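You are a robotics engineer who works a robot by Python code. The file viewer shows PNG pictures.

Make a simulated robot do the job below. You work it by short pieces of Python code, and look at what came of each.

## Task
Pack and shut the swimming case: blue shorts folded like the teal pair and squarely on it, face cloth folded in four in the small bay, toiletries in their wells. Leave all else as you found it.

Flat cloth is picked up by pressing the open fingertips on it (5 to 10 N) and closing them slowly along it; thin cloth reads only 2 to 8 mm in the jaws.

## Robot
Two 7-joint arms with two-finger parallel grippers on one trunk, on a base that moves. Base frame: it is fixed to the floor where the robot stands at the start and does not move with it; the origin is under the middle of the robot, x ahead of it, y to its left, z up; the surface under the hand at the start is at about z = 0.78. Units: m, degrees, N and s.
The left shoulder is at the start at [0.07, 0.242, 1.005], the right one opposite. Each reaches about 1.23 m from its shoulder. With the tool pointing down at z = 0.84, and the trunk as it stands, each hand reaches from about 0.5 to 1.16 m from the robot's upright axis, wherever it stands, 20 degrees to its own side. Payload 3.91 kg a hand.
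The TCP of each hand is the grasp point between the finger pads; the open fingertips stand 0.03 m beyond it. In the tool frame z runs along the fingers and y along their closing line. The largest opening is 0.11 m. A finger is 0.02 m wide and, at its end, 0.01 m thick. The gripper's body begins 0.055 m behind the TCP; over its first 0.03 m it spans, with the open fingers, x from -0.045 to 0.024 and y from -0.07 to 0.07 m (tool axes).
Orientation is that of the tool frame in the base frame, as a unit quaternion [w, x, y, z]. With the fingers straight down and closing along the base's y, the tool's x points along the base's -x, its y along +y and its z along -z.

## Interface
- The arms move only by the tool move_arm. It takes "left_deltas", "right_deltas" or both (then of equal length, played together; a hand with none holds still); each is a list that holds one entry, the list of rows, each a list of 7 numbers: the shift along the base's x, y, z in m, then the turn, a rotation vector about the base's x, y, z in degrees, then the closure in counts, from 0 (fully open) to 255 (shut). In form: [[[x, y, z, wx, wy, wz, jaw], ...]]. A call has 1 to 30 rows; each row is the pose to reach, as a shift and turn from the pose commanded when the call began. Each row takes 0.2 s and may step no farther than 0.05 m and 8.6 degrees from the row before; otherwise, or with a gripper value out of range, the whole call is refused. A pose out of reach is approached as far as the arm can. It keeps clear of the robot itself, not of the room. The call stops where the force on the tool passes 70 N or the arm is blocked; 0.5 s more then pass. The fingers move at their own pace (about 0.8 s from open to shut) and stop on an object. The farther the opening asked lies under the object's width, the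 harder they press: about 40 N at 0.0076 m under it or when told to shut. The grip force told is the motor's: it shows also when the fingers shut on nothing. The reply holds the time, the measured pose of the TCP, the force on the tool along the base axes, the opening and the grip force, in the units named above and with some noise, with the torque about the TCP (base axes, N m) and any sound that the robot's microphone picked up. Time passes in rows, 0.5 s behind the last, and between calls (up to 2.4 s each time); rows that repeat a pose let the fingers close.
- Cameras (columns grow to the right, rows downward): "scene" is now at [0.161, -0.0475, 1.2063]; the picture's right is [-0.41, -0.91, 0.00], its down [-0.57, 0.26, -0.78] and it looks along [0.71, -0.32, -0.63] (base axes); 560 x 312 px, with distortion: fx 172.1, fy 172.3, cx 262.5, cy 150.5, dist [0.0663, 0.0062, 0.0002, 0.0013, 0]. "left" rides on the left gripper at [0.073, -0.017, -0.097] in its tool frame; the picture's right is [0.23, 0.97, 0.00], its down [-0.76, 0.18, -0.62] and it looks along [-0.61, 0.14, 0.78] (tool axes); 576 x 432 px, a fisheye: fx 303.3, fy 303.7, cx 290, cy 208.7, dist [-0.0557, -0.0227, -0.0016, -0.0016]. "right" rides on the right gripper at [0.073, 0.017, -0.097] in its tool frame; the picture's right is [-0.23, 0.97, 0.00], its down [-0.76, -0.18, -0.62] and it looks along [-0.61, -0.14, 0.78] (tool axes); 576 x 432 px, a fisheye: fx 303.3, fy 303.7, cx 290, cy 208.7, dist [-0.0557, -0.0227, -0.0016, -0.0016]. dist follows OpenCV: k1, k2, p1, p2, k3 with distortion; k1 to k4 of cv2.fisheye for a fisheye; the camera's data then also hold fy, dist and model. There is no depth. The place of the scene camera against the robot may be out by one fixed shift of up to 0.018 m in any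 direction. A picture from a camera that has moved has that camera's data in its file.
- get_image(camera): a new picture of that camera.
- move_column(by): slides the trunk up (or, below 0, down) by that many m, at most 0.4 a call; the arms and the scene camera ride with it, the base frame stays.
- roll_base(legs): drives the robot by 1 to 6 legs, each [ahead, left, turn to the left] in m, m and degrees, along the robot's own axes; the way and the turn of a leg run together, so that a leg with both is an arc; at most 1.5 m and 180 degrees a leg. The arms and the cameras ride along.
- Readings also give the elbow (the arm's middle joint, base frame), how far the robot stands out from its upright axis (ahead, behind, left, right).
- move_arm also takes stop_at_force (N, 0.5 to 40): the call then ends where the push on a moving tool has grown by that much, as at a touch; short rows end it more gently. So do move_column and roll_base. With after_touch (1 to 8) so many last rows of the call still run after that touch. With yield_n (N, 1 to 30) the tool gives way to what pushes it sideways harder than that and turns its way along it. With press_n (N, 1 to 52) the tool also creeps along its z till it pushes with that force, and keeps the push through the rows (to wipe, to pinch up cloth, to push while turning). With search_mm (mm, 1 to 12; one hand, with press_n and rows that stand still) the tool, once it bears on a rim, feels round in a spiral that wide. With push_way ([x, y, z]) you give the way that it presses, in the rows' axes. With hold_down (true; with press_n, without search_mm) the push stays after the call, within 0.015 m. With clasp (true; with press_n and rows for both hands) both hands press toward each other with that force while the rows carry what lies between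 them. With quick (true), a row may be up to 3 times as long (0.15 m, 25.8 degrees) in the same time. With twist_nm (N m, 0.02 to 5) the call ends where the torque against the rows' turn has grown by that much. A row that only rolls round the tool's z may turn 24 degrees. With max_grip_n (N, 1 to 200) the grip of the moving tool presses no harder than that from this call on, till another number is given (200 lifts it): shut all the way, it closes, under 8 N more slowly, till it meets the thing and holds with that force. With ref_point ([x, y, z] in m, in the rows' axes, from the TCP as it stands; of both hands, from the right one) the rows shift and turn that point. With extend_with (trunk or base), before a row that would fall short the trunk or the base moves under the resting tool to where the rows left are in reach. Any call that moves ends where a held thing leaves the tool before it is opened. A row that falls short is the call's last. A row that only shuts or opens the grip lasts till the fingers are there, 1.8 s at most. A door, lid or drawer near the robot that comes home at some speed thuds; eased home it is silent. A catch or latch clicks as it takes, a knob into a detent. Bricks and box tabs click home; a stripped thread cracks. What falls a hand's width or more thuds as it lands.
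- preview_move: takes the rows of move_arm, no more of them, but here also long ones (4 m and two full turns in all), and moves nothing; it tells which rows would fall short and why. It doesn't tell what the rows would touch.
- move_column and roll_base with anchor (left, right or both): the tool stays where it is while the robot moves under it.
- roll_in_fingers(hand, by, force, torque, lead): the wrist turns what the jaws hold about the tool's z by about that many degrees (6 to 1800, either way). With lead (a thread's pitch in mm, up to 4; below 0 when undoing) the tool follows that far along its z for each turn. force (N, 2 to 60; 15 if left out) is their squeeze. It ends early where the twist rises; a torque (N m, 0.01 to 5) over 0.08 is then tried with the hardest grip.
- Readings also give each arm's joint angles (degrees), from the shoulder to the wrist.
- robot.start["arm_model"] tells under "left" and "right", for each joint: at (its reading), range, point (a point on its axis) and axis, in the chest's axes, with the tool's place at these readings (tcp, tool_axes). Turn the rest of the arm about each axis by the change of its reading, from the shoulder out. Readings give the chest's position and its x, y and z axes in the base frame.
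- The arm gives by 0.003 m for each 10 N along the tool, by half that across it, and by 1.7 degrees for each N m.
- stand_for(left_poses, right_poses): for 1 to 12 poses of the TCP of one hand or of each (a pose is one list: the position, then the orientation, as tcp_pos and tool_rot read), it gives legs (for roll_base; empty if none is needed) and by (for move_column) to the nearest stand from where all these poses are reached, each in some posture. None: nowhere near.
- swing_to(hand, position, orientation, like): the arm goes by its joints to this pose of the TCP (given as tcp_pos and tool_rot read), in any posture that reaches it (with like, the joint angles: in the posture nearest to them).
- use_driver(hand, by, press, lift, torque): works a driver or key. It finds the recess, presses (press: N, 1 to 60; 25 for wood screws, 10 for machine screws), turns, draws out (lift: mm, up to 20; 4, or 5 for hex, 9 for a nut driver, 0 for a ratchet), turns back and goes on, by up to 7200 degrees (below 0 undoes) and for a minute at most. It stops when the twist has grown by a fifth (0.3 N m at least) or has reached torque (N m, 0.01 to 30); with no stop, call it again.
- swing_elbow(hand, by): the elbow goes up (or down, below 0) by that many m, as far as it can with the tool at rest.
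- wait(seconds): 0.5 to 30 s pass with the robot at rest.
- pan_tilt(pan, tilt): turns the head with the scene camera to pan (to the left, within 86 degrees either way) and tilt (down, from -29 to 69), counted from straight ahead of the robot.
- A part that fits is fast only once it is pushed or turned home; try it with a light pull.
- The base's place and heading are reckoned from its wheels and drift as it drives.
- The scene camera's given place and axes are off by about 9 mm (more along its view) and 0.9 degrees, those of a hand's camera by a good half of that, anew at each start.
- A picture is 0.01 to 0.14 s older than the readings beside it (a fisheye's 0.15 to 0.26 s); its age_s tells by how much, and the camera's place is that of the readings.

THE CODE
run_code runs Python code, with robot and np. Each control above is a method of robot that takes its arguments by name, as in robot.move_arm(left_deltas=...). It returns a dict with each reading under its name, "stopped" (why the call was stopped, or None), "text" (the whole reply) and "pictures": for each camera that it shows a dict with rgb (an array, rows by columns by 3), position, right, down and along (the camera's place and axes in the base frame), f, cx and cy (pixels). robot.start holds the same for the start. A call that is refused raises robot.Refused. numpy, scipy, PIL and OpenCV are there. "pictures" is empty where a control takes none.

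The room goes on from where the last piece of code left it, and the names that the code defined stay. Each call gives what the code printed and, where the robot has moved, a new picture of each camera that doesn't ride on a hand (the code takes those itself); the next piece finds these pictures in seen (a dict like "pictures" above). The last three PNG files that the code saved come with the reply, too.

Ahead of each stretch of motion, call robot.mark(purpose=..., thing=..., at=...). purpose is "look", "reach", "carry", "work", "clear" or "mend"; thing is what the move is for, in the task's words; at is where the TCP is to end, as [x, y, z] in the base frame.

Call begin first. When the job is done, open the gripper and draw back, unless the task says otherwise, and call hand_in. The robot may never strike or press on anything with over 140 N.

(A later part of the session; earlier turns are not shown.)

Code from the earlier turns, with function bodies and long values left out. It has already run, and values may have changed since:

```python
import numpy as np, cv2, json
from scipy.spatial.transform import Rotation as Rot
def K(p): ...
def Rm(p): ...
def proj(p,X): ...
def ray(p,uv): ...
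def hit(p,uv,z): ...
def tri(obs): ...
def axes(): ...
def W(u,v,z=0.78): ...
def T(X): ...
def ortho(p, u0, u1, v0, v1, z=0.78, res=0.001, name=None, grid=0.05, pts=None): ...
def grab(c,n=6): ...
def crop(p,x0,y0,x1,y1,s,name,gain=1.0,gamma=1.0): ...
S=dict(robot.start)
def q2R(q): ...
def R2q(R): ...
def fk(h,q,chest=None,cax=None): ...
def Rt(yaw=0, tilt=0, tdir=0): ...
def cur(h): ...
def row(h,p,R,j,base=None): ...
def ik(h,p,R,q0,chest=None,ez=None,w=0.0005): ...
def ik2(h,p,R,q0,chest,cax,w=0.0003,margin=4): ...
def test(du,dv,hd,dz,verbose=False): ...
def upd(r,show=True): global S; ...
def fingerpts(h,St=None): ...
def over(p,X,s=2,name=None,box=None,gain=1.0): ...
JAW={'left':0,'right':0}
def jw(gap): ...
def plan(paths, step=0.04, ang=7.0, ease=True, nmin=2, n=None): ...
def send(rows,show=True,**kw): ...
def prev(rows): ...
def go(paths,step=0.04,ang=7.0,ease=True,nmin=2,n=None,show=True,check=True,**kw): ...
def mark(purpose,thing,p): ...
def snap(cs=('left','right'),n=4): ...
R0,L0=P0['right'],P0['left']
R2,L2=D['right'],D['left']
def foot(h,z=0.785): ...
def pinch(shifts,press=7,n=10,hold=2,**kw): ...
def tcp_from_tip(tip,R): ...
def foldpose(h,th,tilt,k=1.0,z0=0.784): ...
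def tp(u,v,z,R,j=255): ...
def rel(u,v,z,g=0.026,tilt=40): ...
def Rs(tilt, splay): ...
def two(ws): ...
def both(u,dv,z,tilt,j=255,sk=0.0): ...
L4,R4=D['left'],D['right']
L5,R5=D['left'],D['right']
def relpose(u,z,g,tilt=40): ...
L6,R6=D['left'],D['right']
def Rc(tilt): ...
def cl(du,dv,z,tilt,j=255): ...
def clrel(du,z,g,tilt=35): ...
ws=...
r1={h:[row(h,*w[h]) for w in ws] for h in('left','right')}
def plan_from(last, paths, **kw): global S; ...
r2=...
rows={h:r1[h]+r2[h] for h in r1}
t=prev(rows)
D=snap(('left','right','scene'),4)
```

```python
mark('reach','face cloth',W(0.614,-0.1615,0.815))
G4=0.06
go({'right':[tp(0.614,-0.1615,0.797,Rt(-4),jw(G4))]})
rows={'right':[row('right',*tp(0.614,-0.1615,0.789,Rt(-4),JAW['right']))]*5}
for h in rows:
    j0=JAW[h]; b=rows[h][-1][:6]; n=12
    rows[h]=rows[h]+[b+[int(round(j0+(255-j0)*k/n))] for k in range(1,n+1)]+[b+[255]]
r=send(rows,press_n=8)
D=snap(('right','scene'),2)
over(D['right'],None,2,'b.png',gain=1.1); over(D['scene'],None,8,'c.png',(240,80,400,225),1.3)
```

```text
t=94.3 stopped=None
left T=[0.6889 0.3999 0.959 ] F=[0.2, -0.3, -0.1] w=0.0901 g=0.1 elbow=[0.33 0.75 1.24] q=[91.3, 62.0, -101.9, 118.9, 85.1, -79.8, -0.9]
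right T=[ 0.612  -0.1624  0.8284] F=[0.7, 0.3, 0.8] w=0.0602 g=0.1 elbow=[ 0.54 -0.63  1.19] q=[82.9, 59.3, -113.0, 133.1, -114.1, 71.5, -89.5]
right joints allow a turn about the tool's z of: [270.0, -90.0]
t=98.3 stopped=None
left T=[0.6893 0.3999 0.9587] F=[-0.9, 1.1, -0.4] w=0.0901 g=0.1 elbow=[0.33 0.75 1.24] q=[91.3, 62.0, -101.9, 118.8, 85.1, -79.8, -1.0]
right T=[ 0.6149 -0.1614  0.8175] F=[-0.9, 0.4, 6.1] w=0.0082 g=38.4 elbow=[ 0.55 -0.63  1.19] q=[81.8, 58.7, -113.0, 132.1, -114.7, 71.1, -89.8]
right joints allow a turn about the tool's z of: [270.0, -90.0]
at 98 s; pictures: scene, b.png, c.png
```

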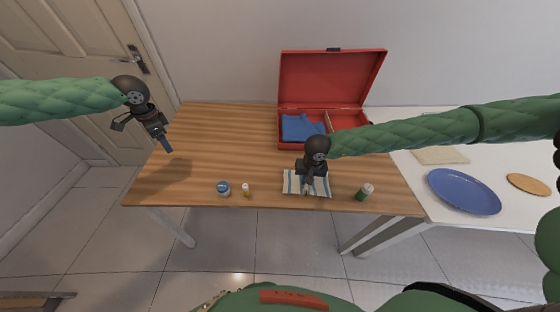

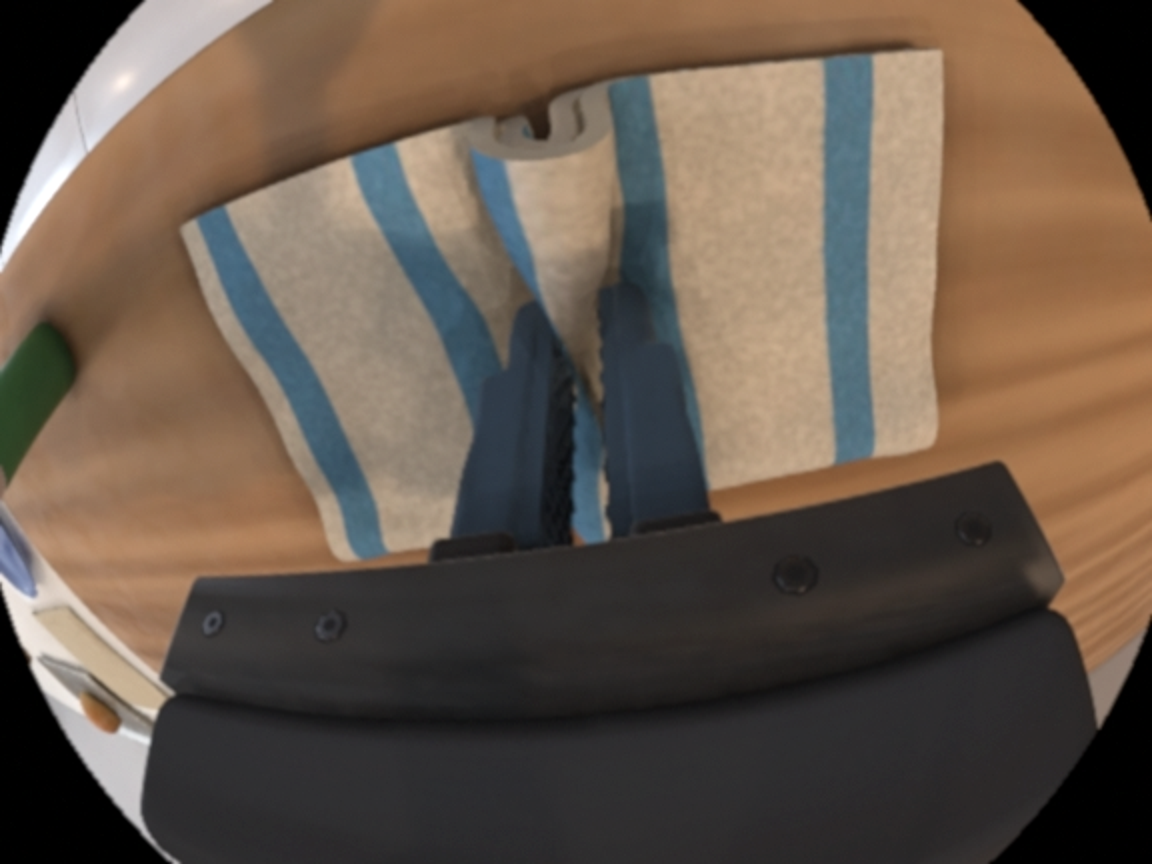

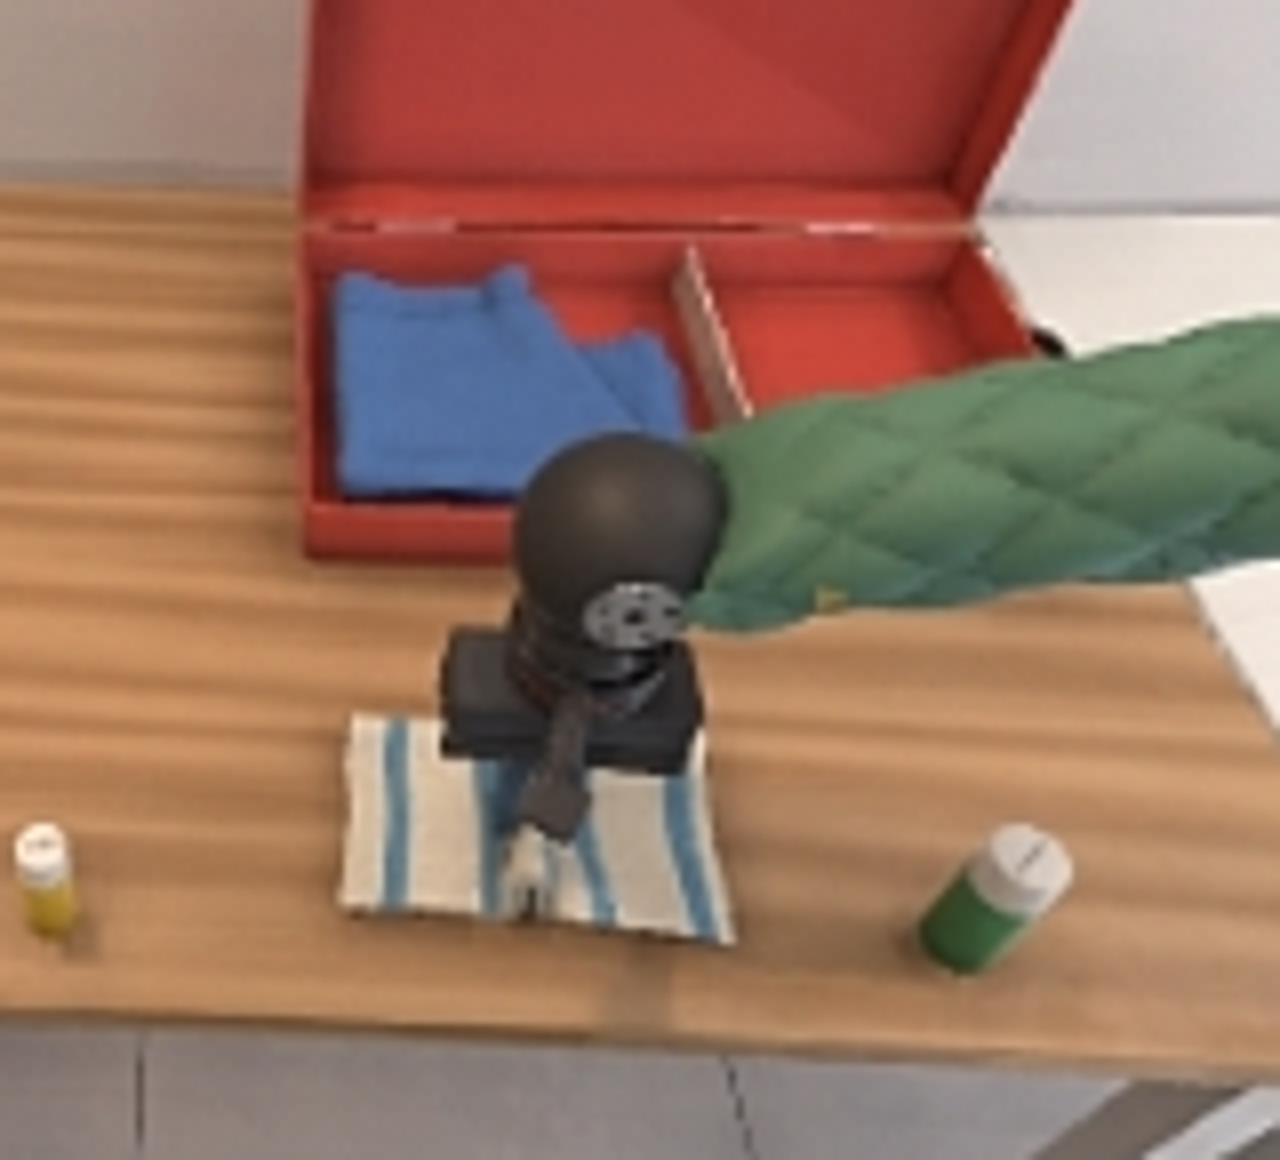

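```python
for k,o in {'block far-left top':[(R6,(444.5,132.5)),(R4,(131,245)),(R2,(42.5,190))],
 'back-right top':[(R0,(78.5,264)),(R6,(516,214)),(R2,(32.5,262))],
 'divider far top':[(R6,(529.5,109)),(R2,(40+315/7-.5,110+1125/7-.5)),(R5,(459,157))],
 'well L':[(R0,(122.5,181.3)),(R6,(418,160)),(R4,(115.3,274.5)),(R2,(29.7,171.5))],
 'well M':[(R0,(92.7,176)),(R2,(15.8,174))],
 'well R':[(R0,(66,172.3)),(R2,(4.5,177.5))],
 }.items():
    X,e=tri(o);print(k,T(X),e)
print(T(hit(R0,[(122.5,181.3),(92.7,176),(66,172.3),(57,187),(140,203)],0.82)))
mark('carry','face cloth',W(0.93,-0.422,0.83))
go({'right':[tp(0.618,-0.163,0.86,Rt(-6)),tp(0.66,-0.19,0.945,Rt(-22)),tp(0.78,-0.30,0.965,Rt(-62,8,0)),tp(0.885,-0.39,0.955,Rt(-88,18,0))]},step=0.035)
D=snap(('right','scene'),3)
over(D['right'],None,2,'b.png',gain=1.2); over(D['scene'],None,8,'c.png',(260,50,420,195),1.3)
ortho(D['right'],0.76,1.12,-0.58,-0.28,z=0.786,res=0.0005,name='a.png',grid=0.02)
```

```text
block far-left top [ 0.8934 -0.3408  0.8131] [0.0023, 0.0037, 0.0054]
back-right top [ 1.049  -0.5018  0.8395] [0.0018, 0.0038, 0.0028]
divider far top [ 1.0589 -0.3282  0.8275] [0.0024, 0.0023, 0.0023]
well L [ 0.8566 -0.3651  0.81  ] [0.0017, 0.0039, 0.003, 0.0039]
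well M [ 0.8501 -0.4196  0.8131] [0.0004, 0.0004]
well R [ 0.8504 -0.4801  0.8134] [0.0002, 0.0002]
[[ 0.847  -0.3592  0.82  ]
 [ 0.8453 -0.4144  0.82  ]
 [ 0.8455 -0.4737  0.82  ]
 [ 0.8782 -0.5076  0.82  ]
 [ 0.881  -0.3343  0.82  ]]
t=103.0 stopped=None
left T=[0.6896 0.3977 0.9603] F=[-0.9, -0.6, 0.0] w=0.0901 g=0.1 elbow=[0.33 0.74 1.24] q=[91.3, 62.0, -101.9, 118.9, 85.2, -79.9, -1.0]
right T=[ 0.875  -0.3907  0.9801] F=[0.5, 0.7, -0.1] w=0.0081 g=37.2 elbow=[ 0.43 -0.71  1.24] q=[91.9, 74.3, -100.7, 110.8, -106.7, 68.9, -43.6]
right joints allow a turn about the tool's z of: [210.0, -130.0]
at 103 s; pictures: scene, b.png, c.png, a.png
```

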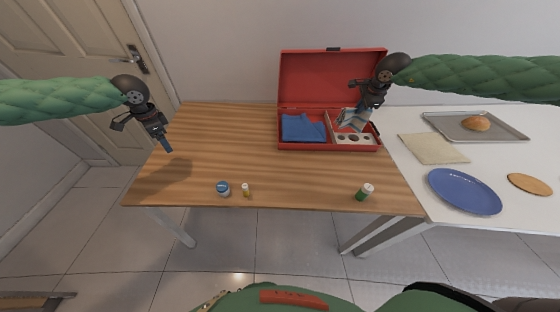

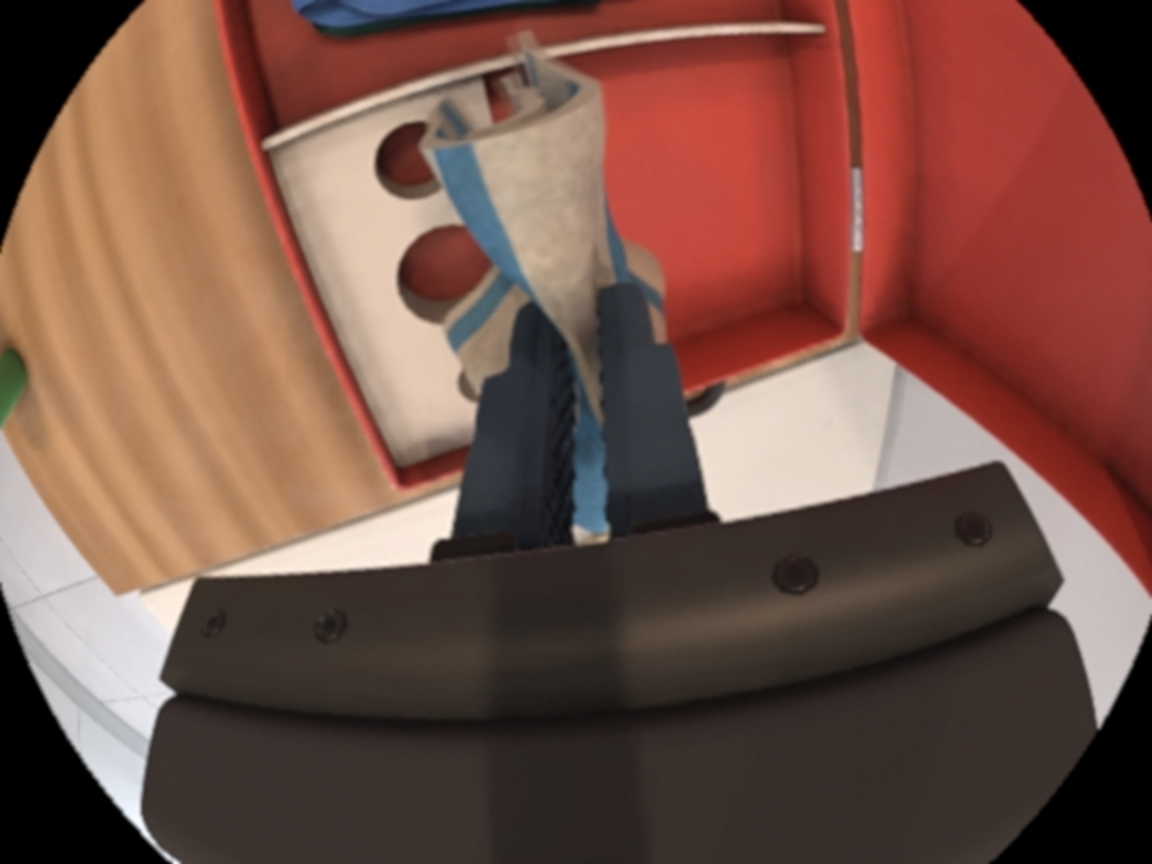

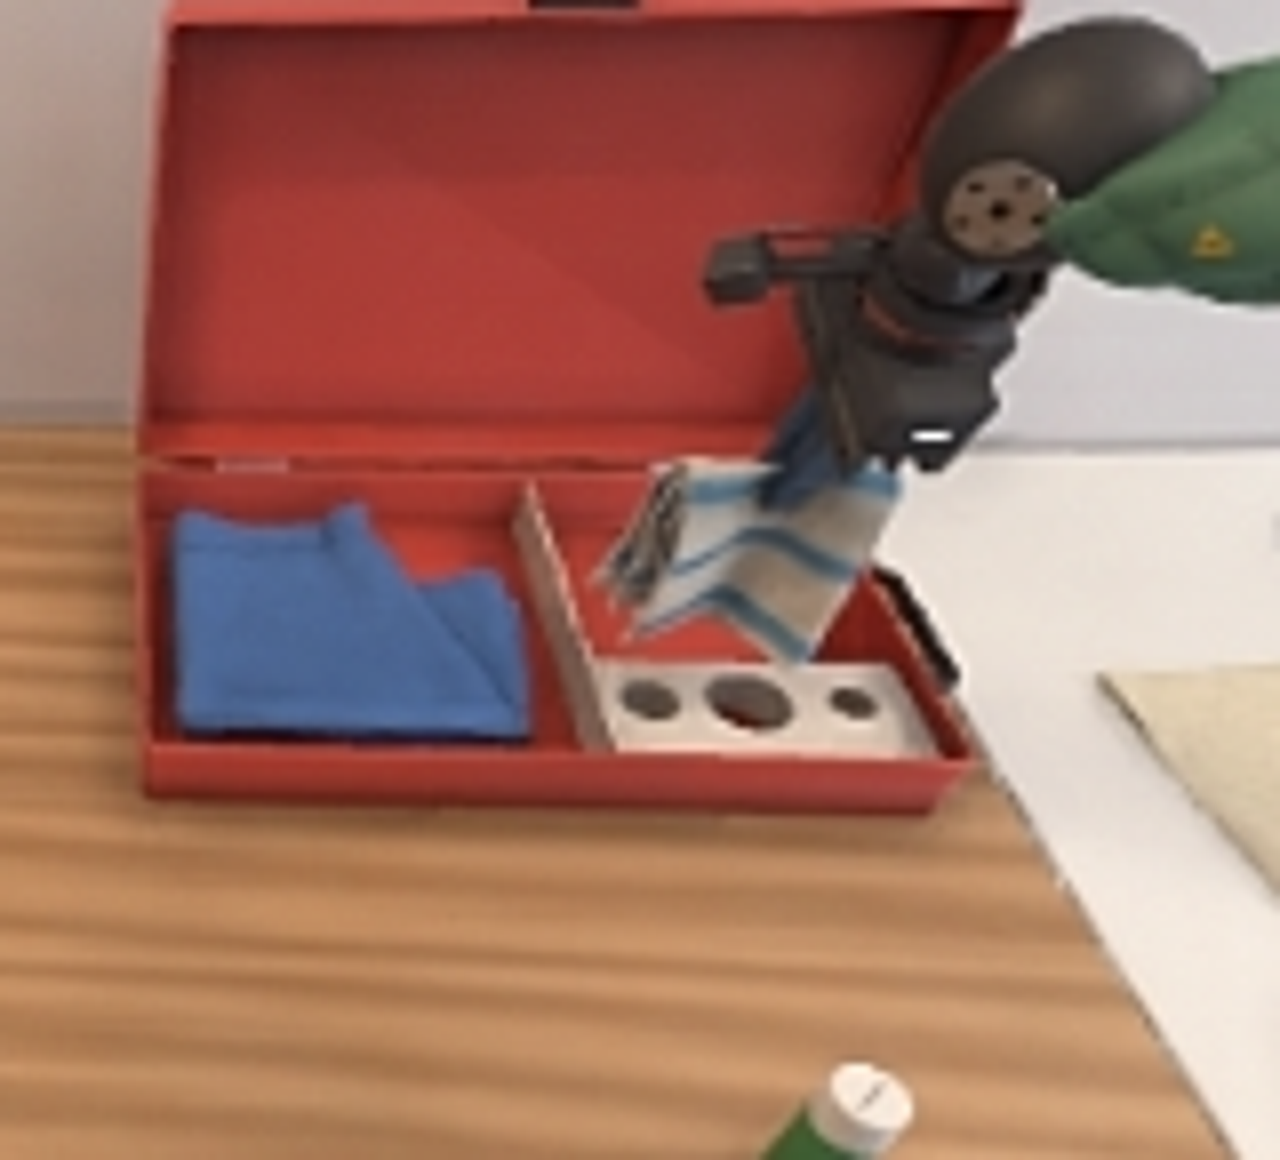

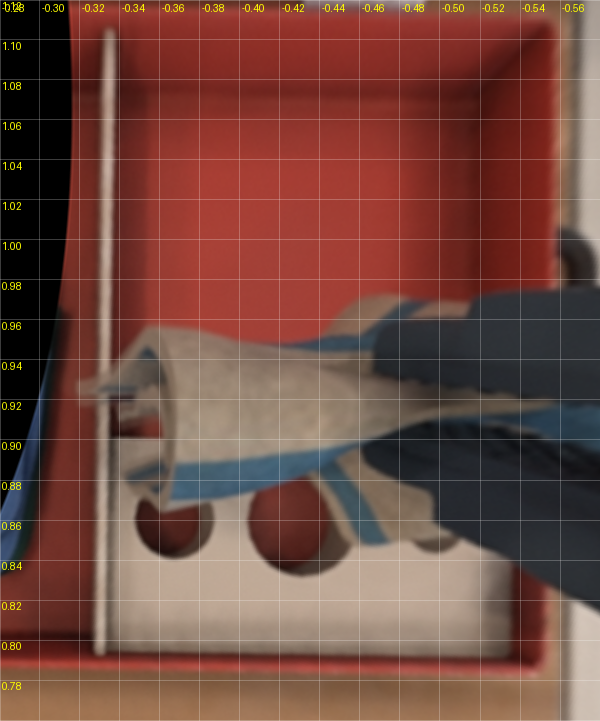

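```python
LOGW=[D['right']]
VB=-0.423
def bay(u,z,tilt,j=255): return tp(u,VB,z,Rt(-91,tilt,0),j)
go({'right':[tp(0.965,-0.418,0.94,Rt(-91,24,0)),bay(1.015,0.905,28),bay(1.038,0.89,30)]},step=0.03)
D=snap(('right','scene'),1)
over(D['right'],None,2,'a.png',gain=1.2); over(D['scene'],None,8,'c.png',(260,50,420,195),1.3)
```

```text
t=107.2 stopped=None
left T=[0.6895 0.3976 0.9604] F=[0.8, -0.6, 0.0] w=0.0901 g=0.0 elbow=[0.33 0.75 1.24] q=[91.5, 62.1, -101.8, 119.1, 85.3, -80.0, -0.9]
right T=[ 1.0253 -0.422   0.9159] F=[-0.1, 0.6, -0.9] w=0.0081 g=37.0 elbow=[ 0.5  -0.67  1.22] q=[87.1, 65.2, -102.5, 91.2, -112.6, 51.0, -44.5]
right joints allow a turn about the tool's z of: [220.0, -130.0]
at 107 s; pictures: scene, a.png, c.png
```

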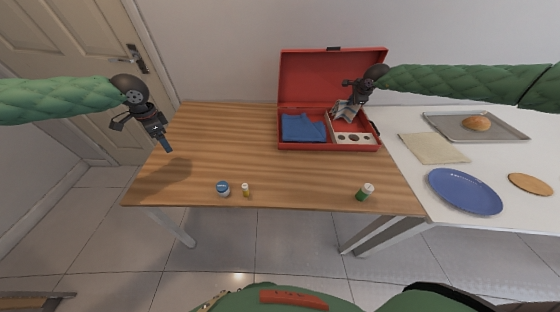

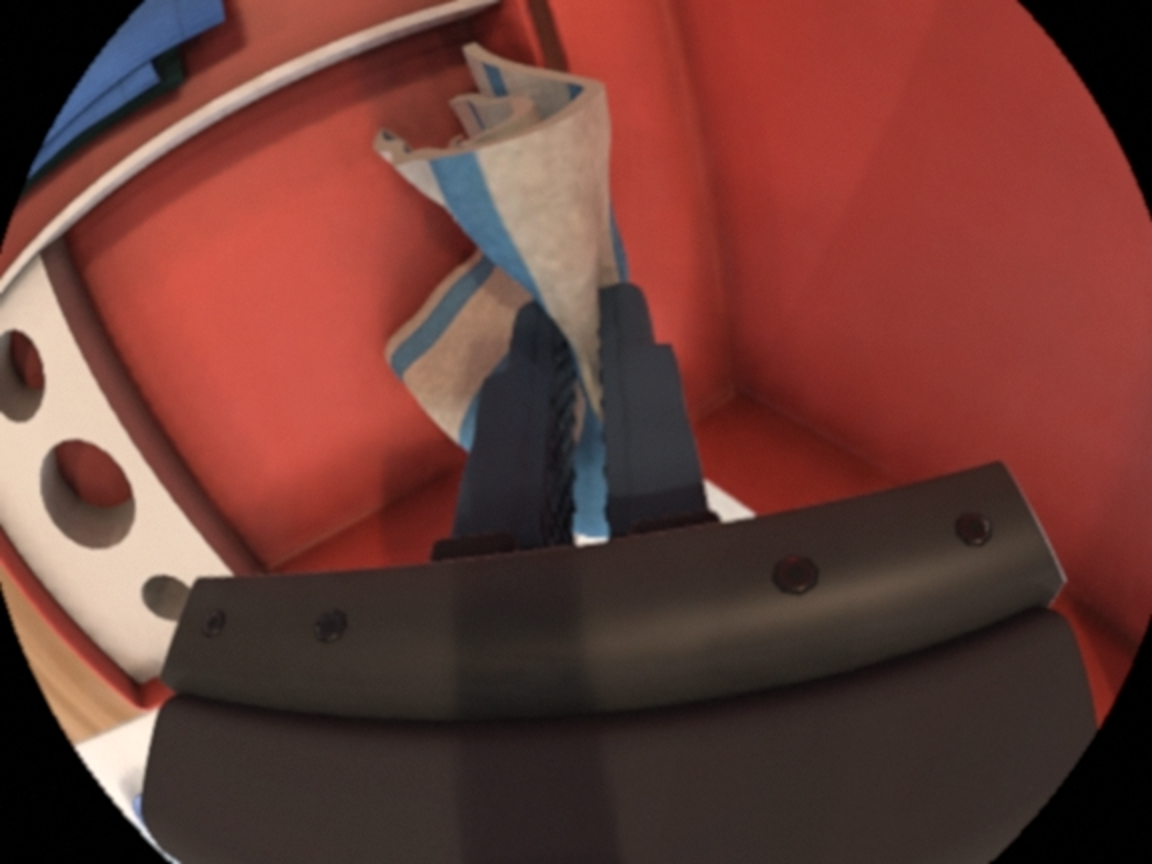

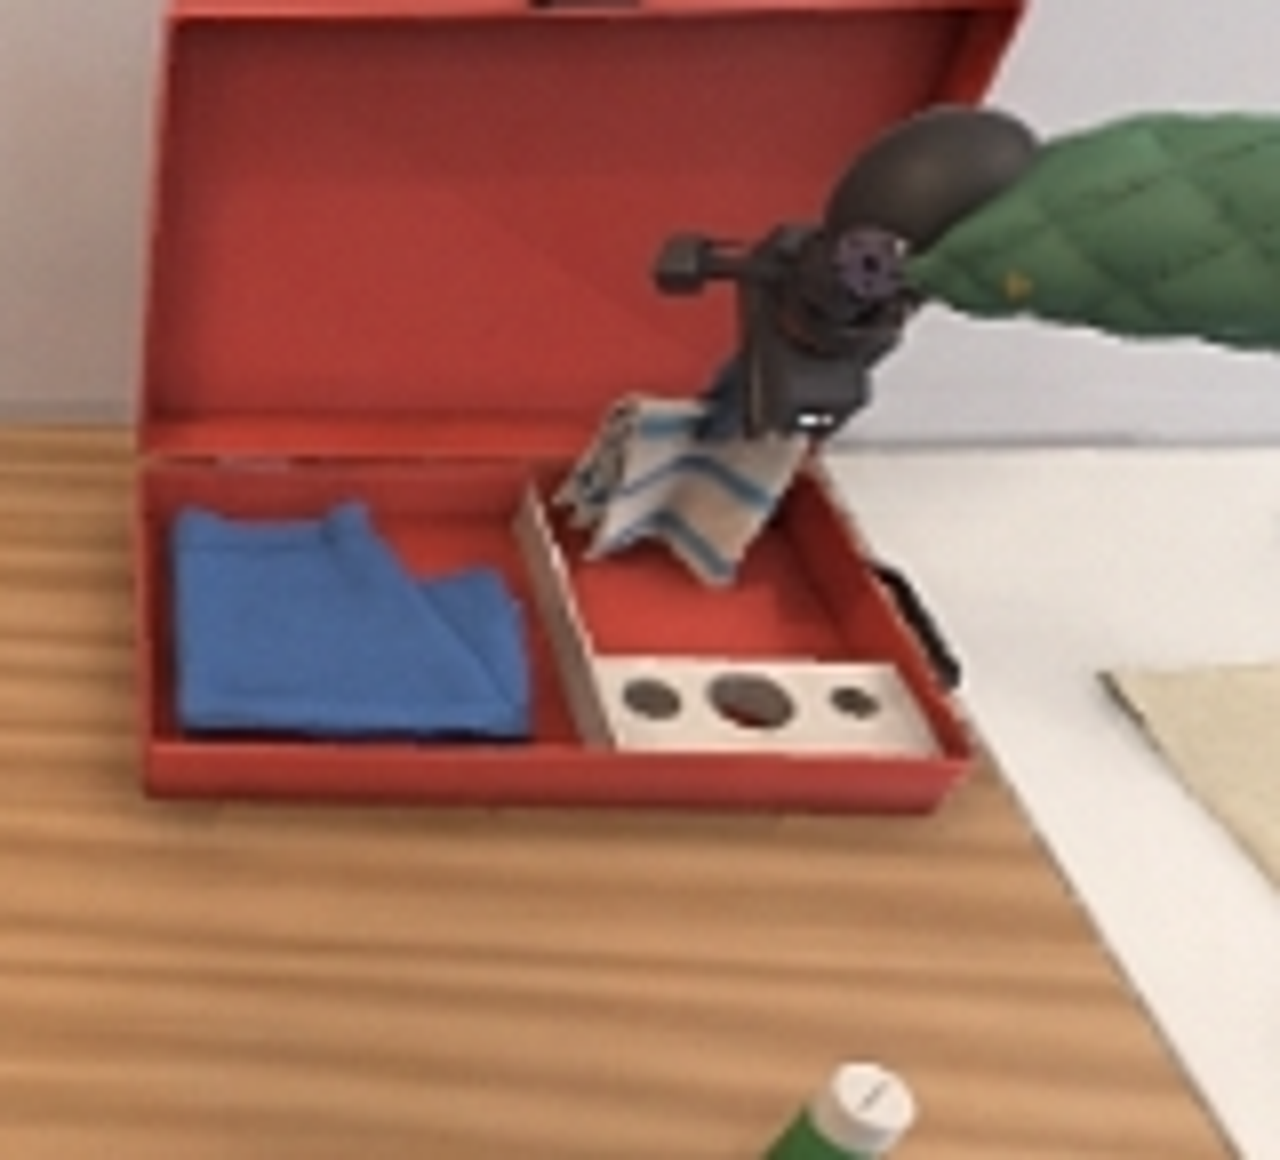

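```python
LOGW.append(D['right'])
go({'right':[bay(1.052,0.882,37),bay(1.04,0.87,38),bay(1.0,0.866,38),bay(0.962,0.853,38)]},step=0.018)
D=snap(('right','scene'),1)
over(D['right'],None,2,'a.png',gain=1.2); over(D['scene'],None,8,'c.png',(260,50,420,195),1.3)
```

```text
t=109.6 stopped=None
left T=[0.6894 0.3976 0.9603] F=[-0.4, -1.0, 0.0] w=0.0901 g=0.1 elbow=[0.33 0.75 1.24] q=[91.4, 62.0, -101.9, 118.9, 85.2, -79.9, -1.0]
right T=[ 0.9439 -0.4229  0.876 ] F=[0.1, 0.4, 0.1] w=0.0081 g=36.8 elbow=[ 0.44 -0.7   1.21] q=[81.4, 72.6, -103.0, 104.1, -133.7, 45.0, -27.8]
right joints allow a turn about the tool's z of: [210.0, -160.0]
at 110 s; pictures: scene, a.png, c.png
```

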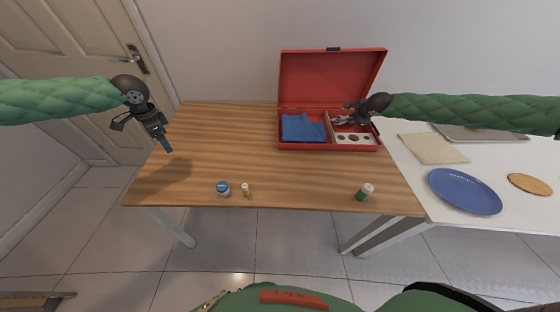

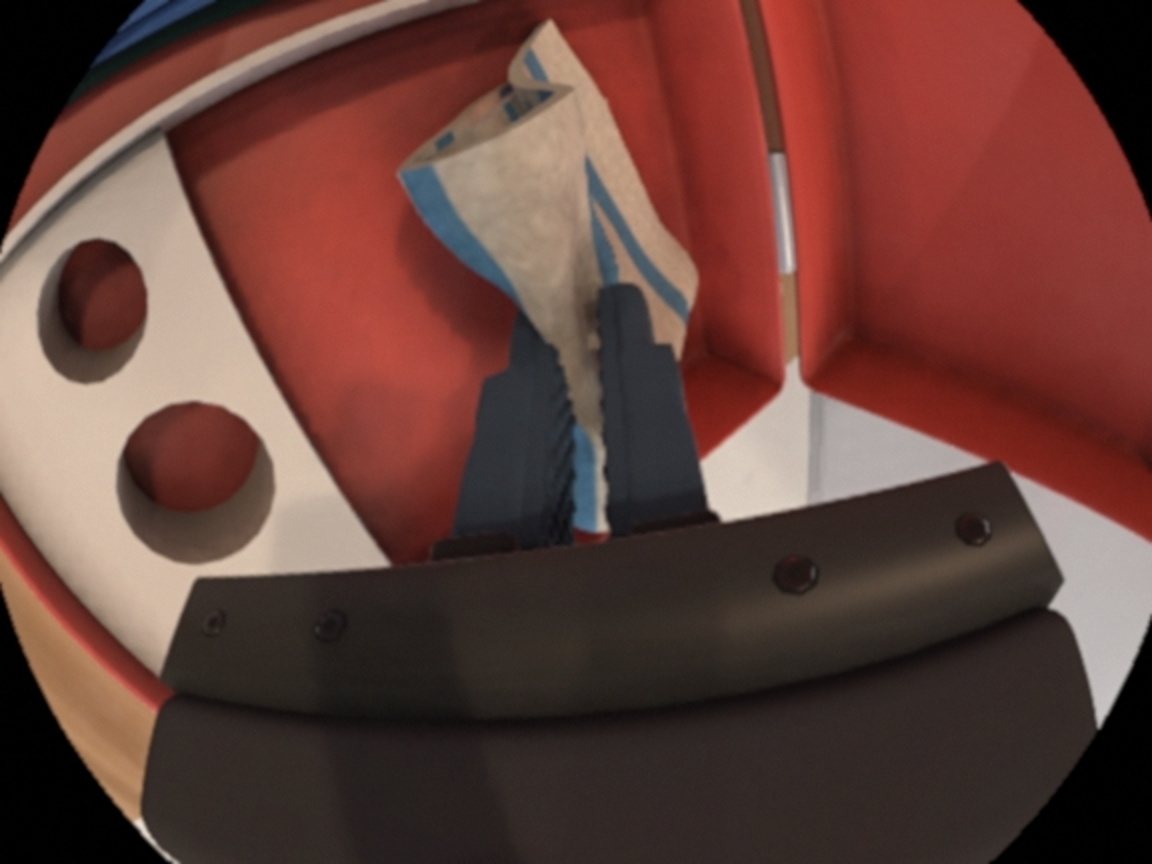

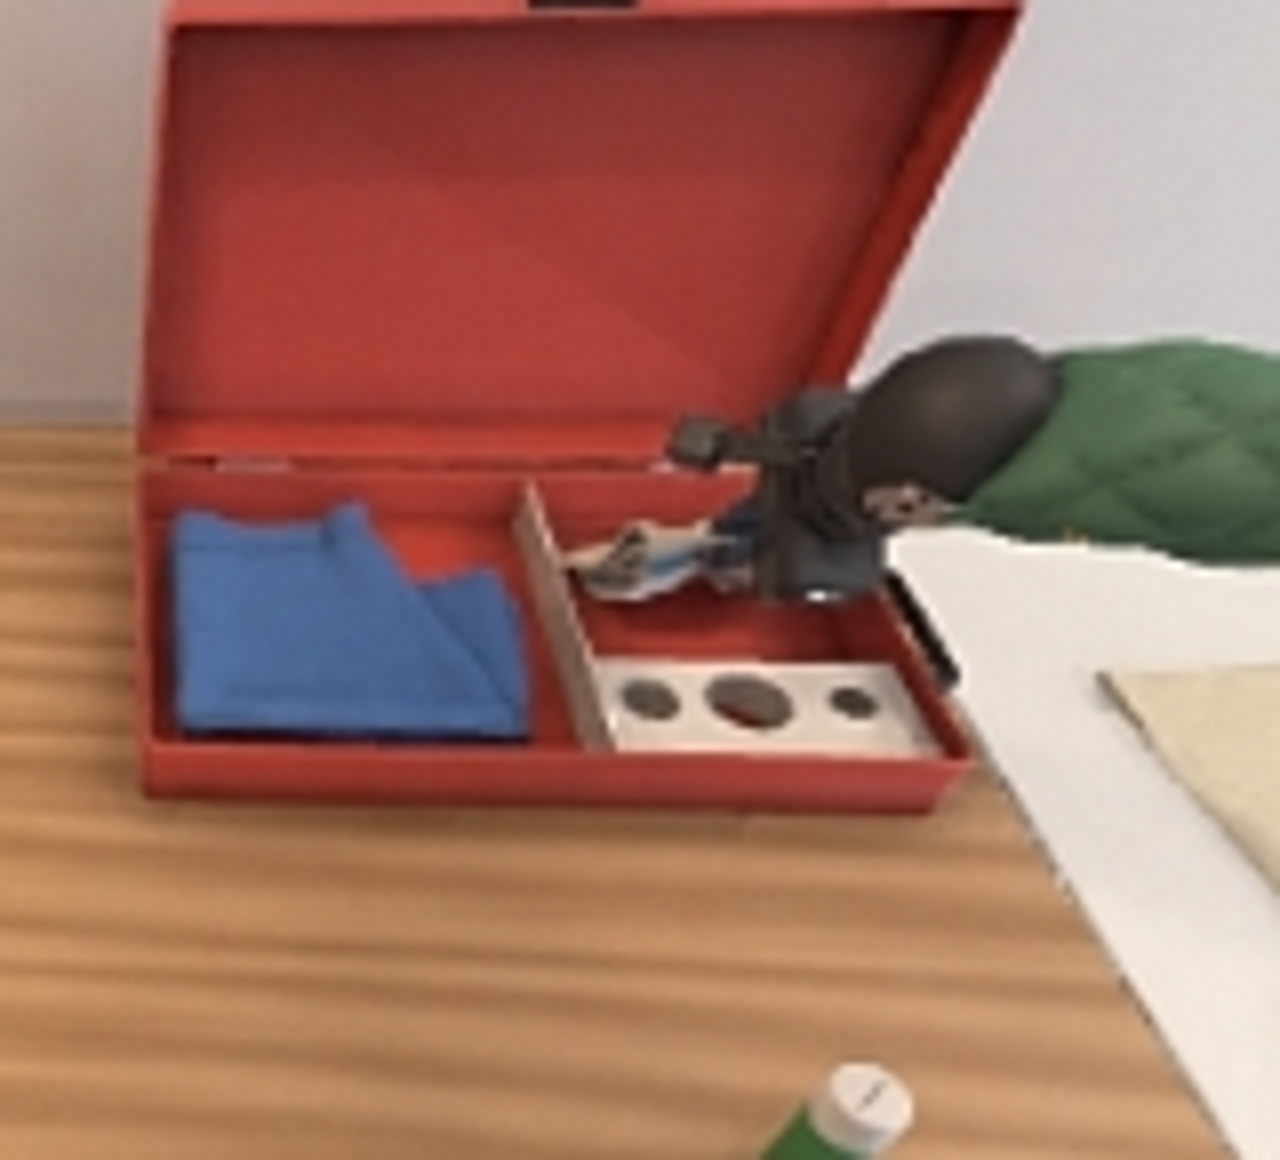

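```python
LOGW.append(D['right'])
go({'right':[bay(0.944,0.832,37),bay(0.936,0.803,35)]},step=0.018)
D=snap(('right','scene'),2)
over(D['right'],None,2,'a.png',gain=1.2); over(D['scene'],None,8,'c.png',(260,50,420,195),1.3)
```

```text
t=110.9 stopped=None
left T=[0.6895 0.3975 0.9603] F=[0.4, 0.5, 0.6] w=0.0901 g=0.1 elbow=[0.33 0.75 1.24] q=[91.4, 62.0, -101.9, 118.9, 85.2, -79.9, -0.9]
right T=[ 0.9175 -0.4221  0.8274] F=[0.3, 0.1, 1.2] w=0.0081 g=37.7 elbow=[ 0.44 -0.7   1.19] q=[77.9, 72.5, -103.6, 104.4, -134.3, 44.3, -26.7]
right joints allow a turn about the tool's z of: [210.0, -160.0]
at 111 s; pictures: scene, a.png, c.png
```

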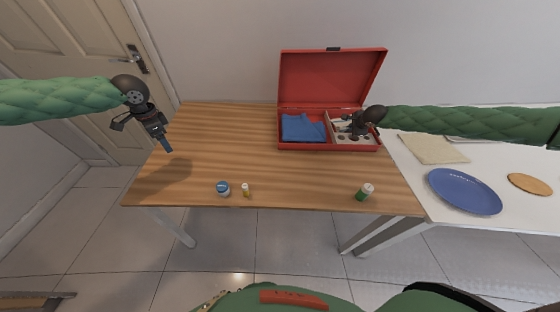

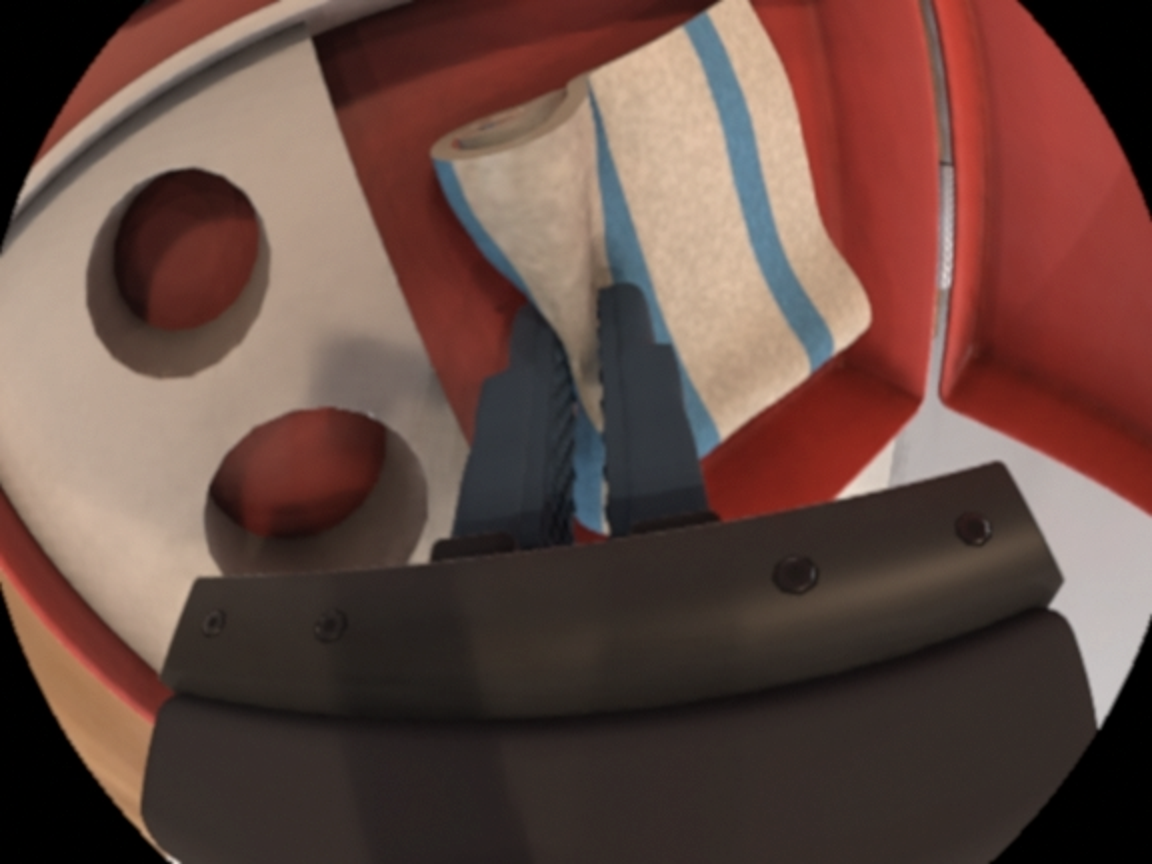

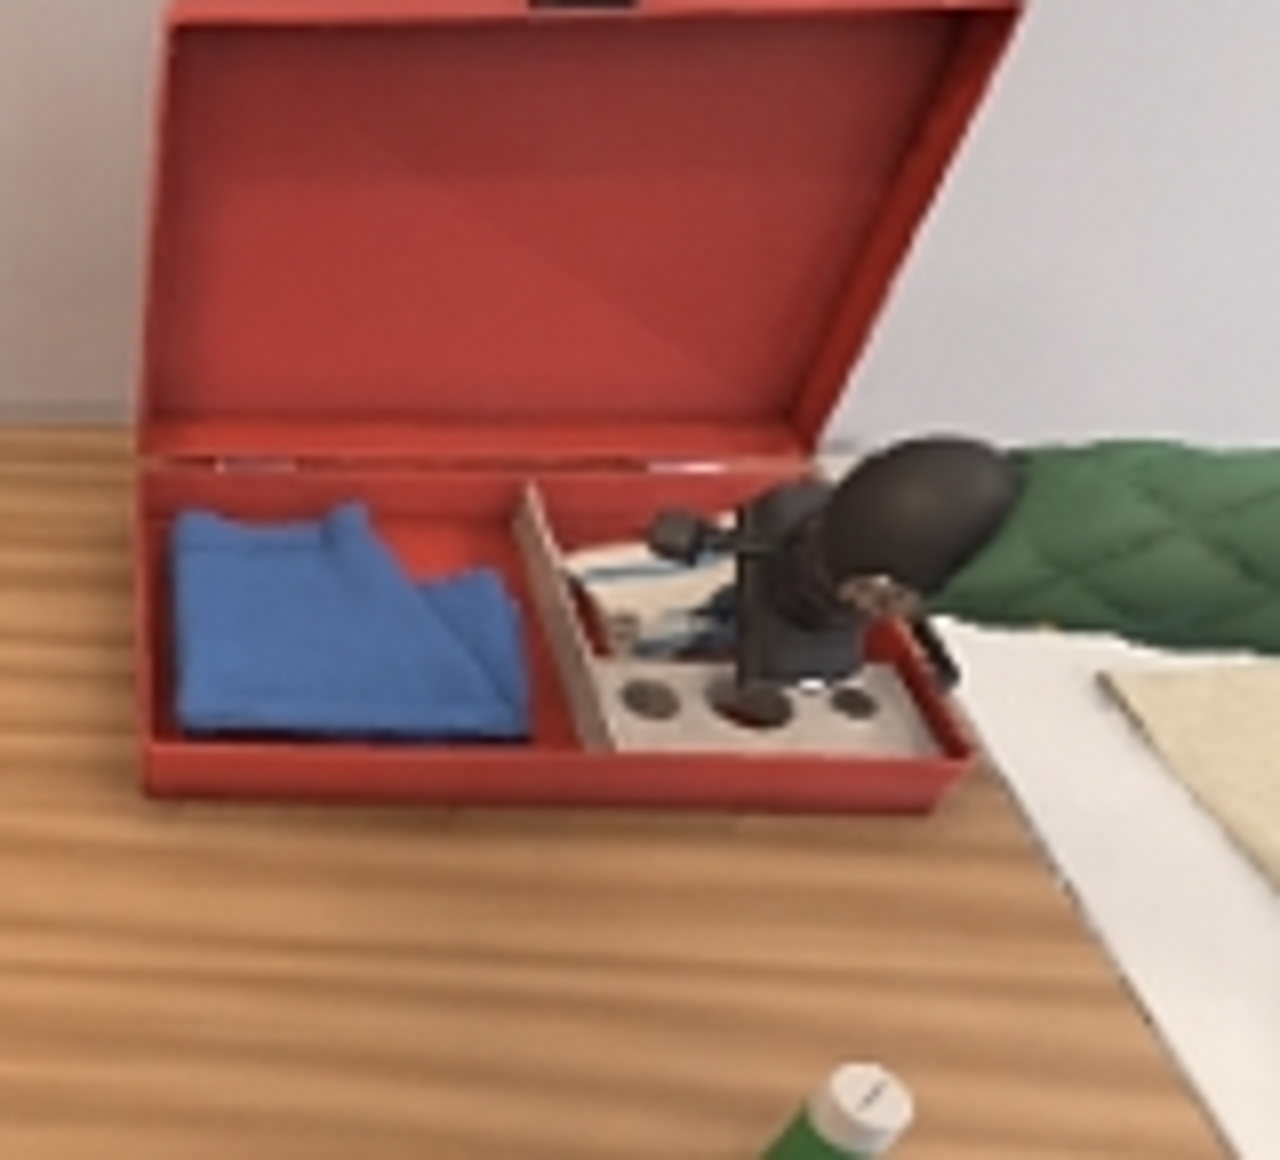

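```python
LOGW.append(D['right'])
mark('clear','face cloth',W(0.85,-0.41,0.925))
def brel(u,z,g,tilt=35):
    o=max(0,(g-0.008)/2); return bay(u+o*np.cos(np.radians(tilt)),z+o*np.sin(np.radians(tilt)),tilt,jw(g))
ws=[brel(0.936,0.803,0.017),brel(0.936,0.803,0.028),brel(0.936,0.803,0.028),brel(0.928,0.814,0.028),brel(0.915,0.833,0.028)]
r1=[row('right',*w) for w in ws]
r2=plan_from({'right':ws[-1]},{'right':[tp(0.90,-0.42,0.87,Rt(-91,26,0),jw(0.04)),tp(0.85,-0.41,0.90,Rt(-91,4,0),jw(0.075))]},step=0.03)
rows={'right':r1+r2['right']}
t=prev(rows);print(len(rows['right']),t); assert 'every row is in reach' in t
send(rows)
D=snap(('right','scene'),6); LOGW.append(D['right'])
over(D['right'],None,2,'a.png',gain=1.2); over(D['scene'],None,8,'c.png',(260,50,420,195),1.3)
ortho(D['right'],0.76,1.12,-0.58,-0.28,z=0.797,res=0.0005,name='b.png',grid=0.02)
```

```text
11 every row is in reach
t=113.6 stopped=None
left T=[0.6896 0.3977 0.9605] F=[-0.1, -0.6, 0.0] w=0.0901 g=0.0 elbow=[0.33 0.75 1.24] q=[91.4, 62.1, -101.8, 118.9, 85.3, -80.0, -0.9]
right T=[ 0.8489 -0.4103  0.9313] F=[0.1, 0.7, 0.0] w=0.0751 g=0.1 elbow=[ 0.43 -0.7   1.23] q=[89.9, 73.6, -102.5, 106.9, -97.0, 74.6, -46.7]
right joints allow a turn about the tool's z of: [220.0, -120.0]
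at 114 s; pictures: scene, a.png, c.png, b.png
```

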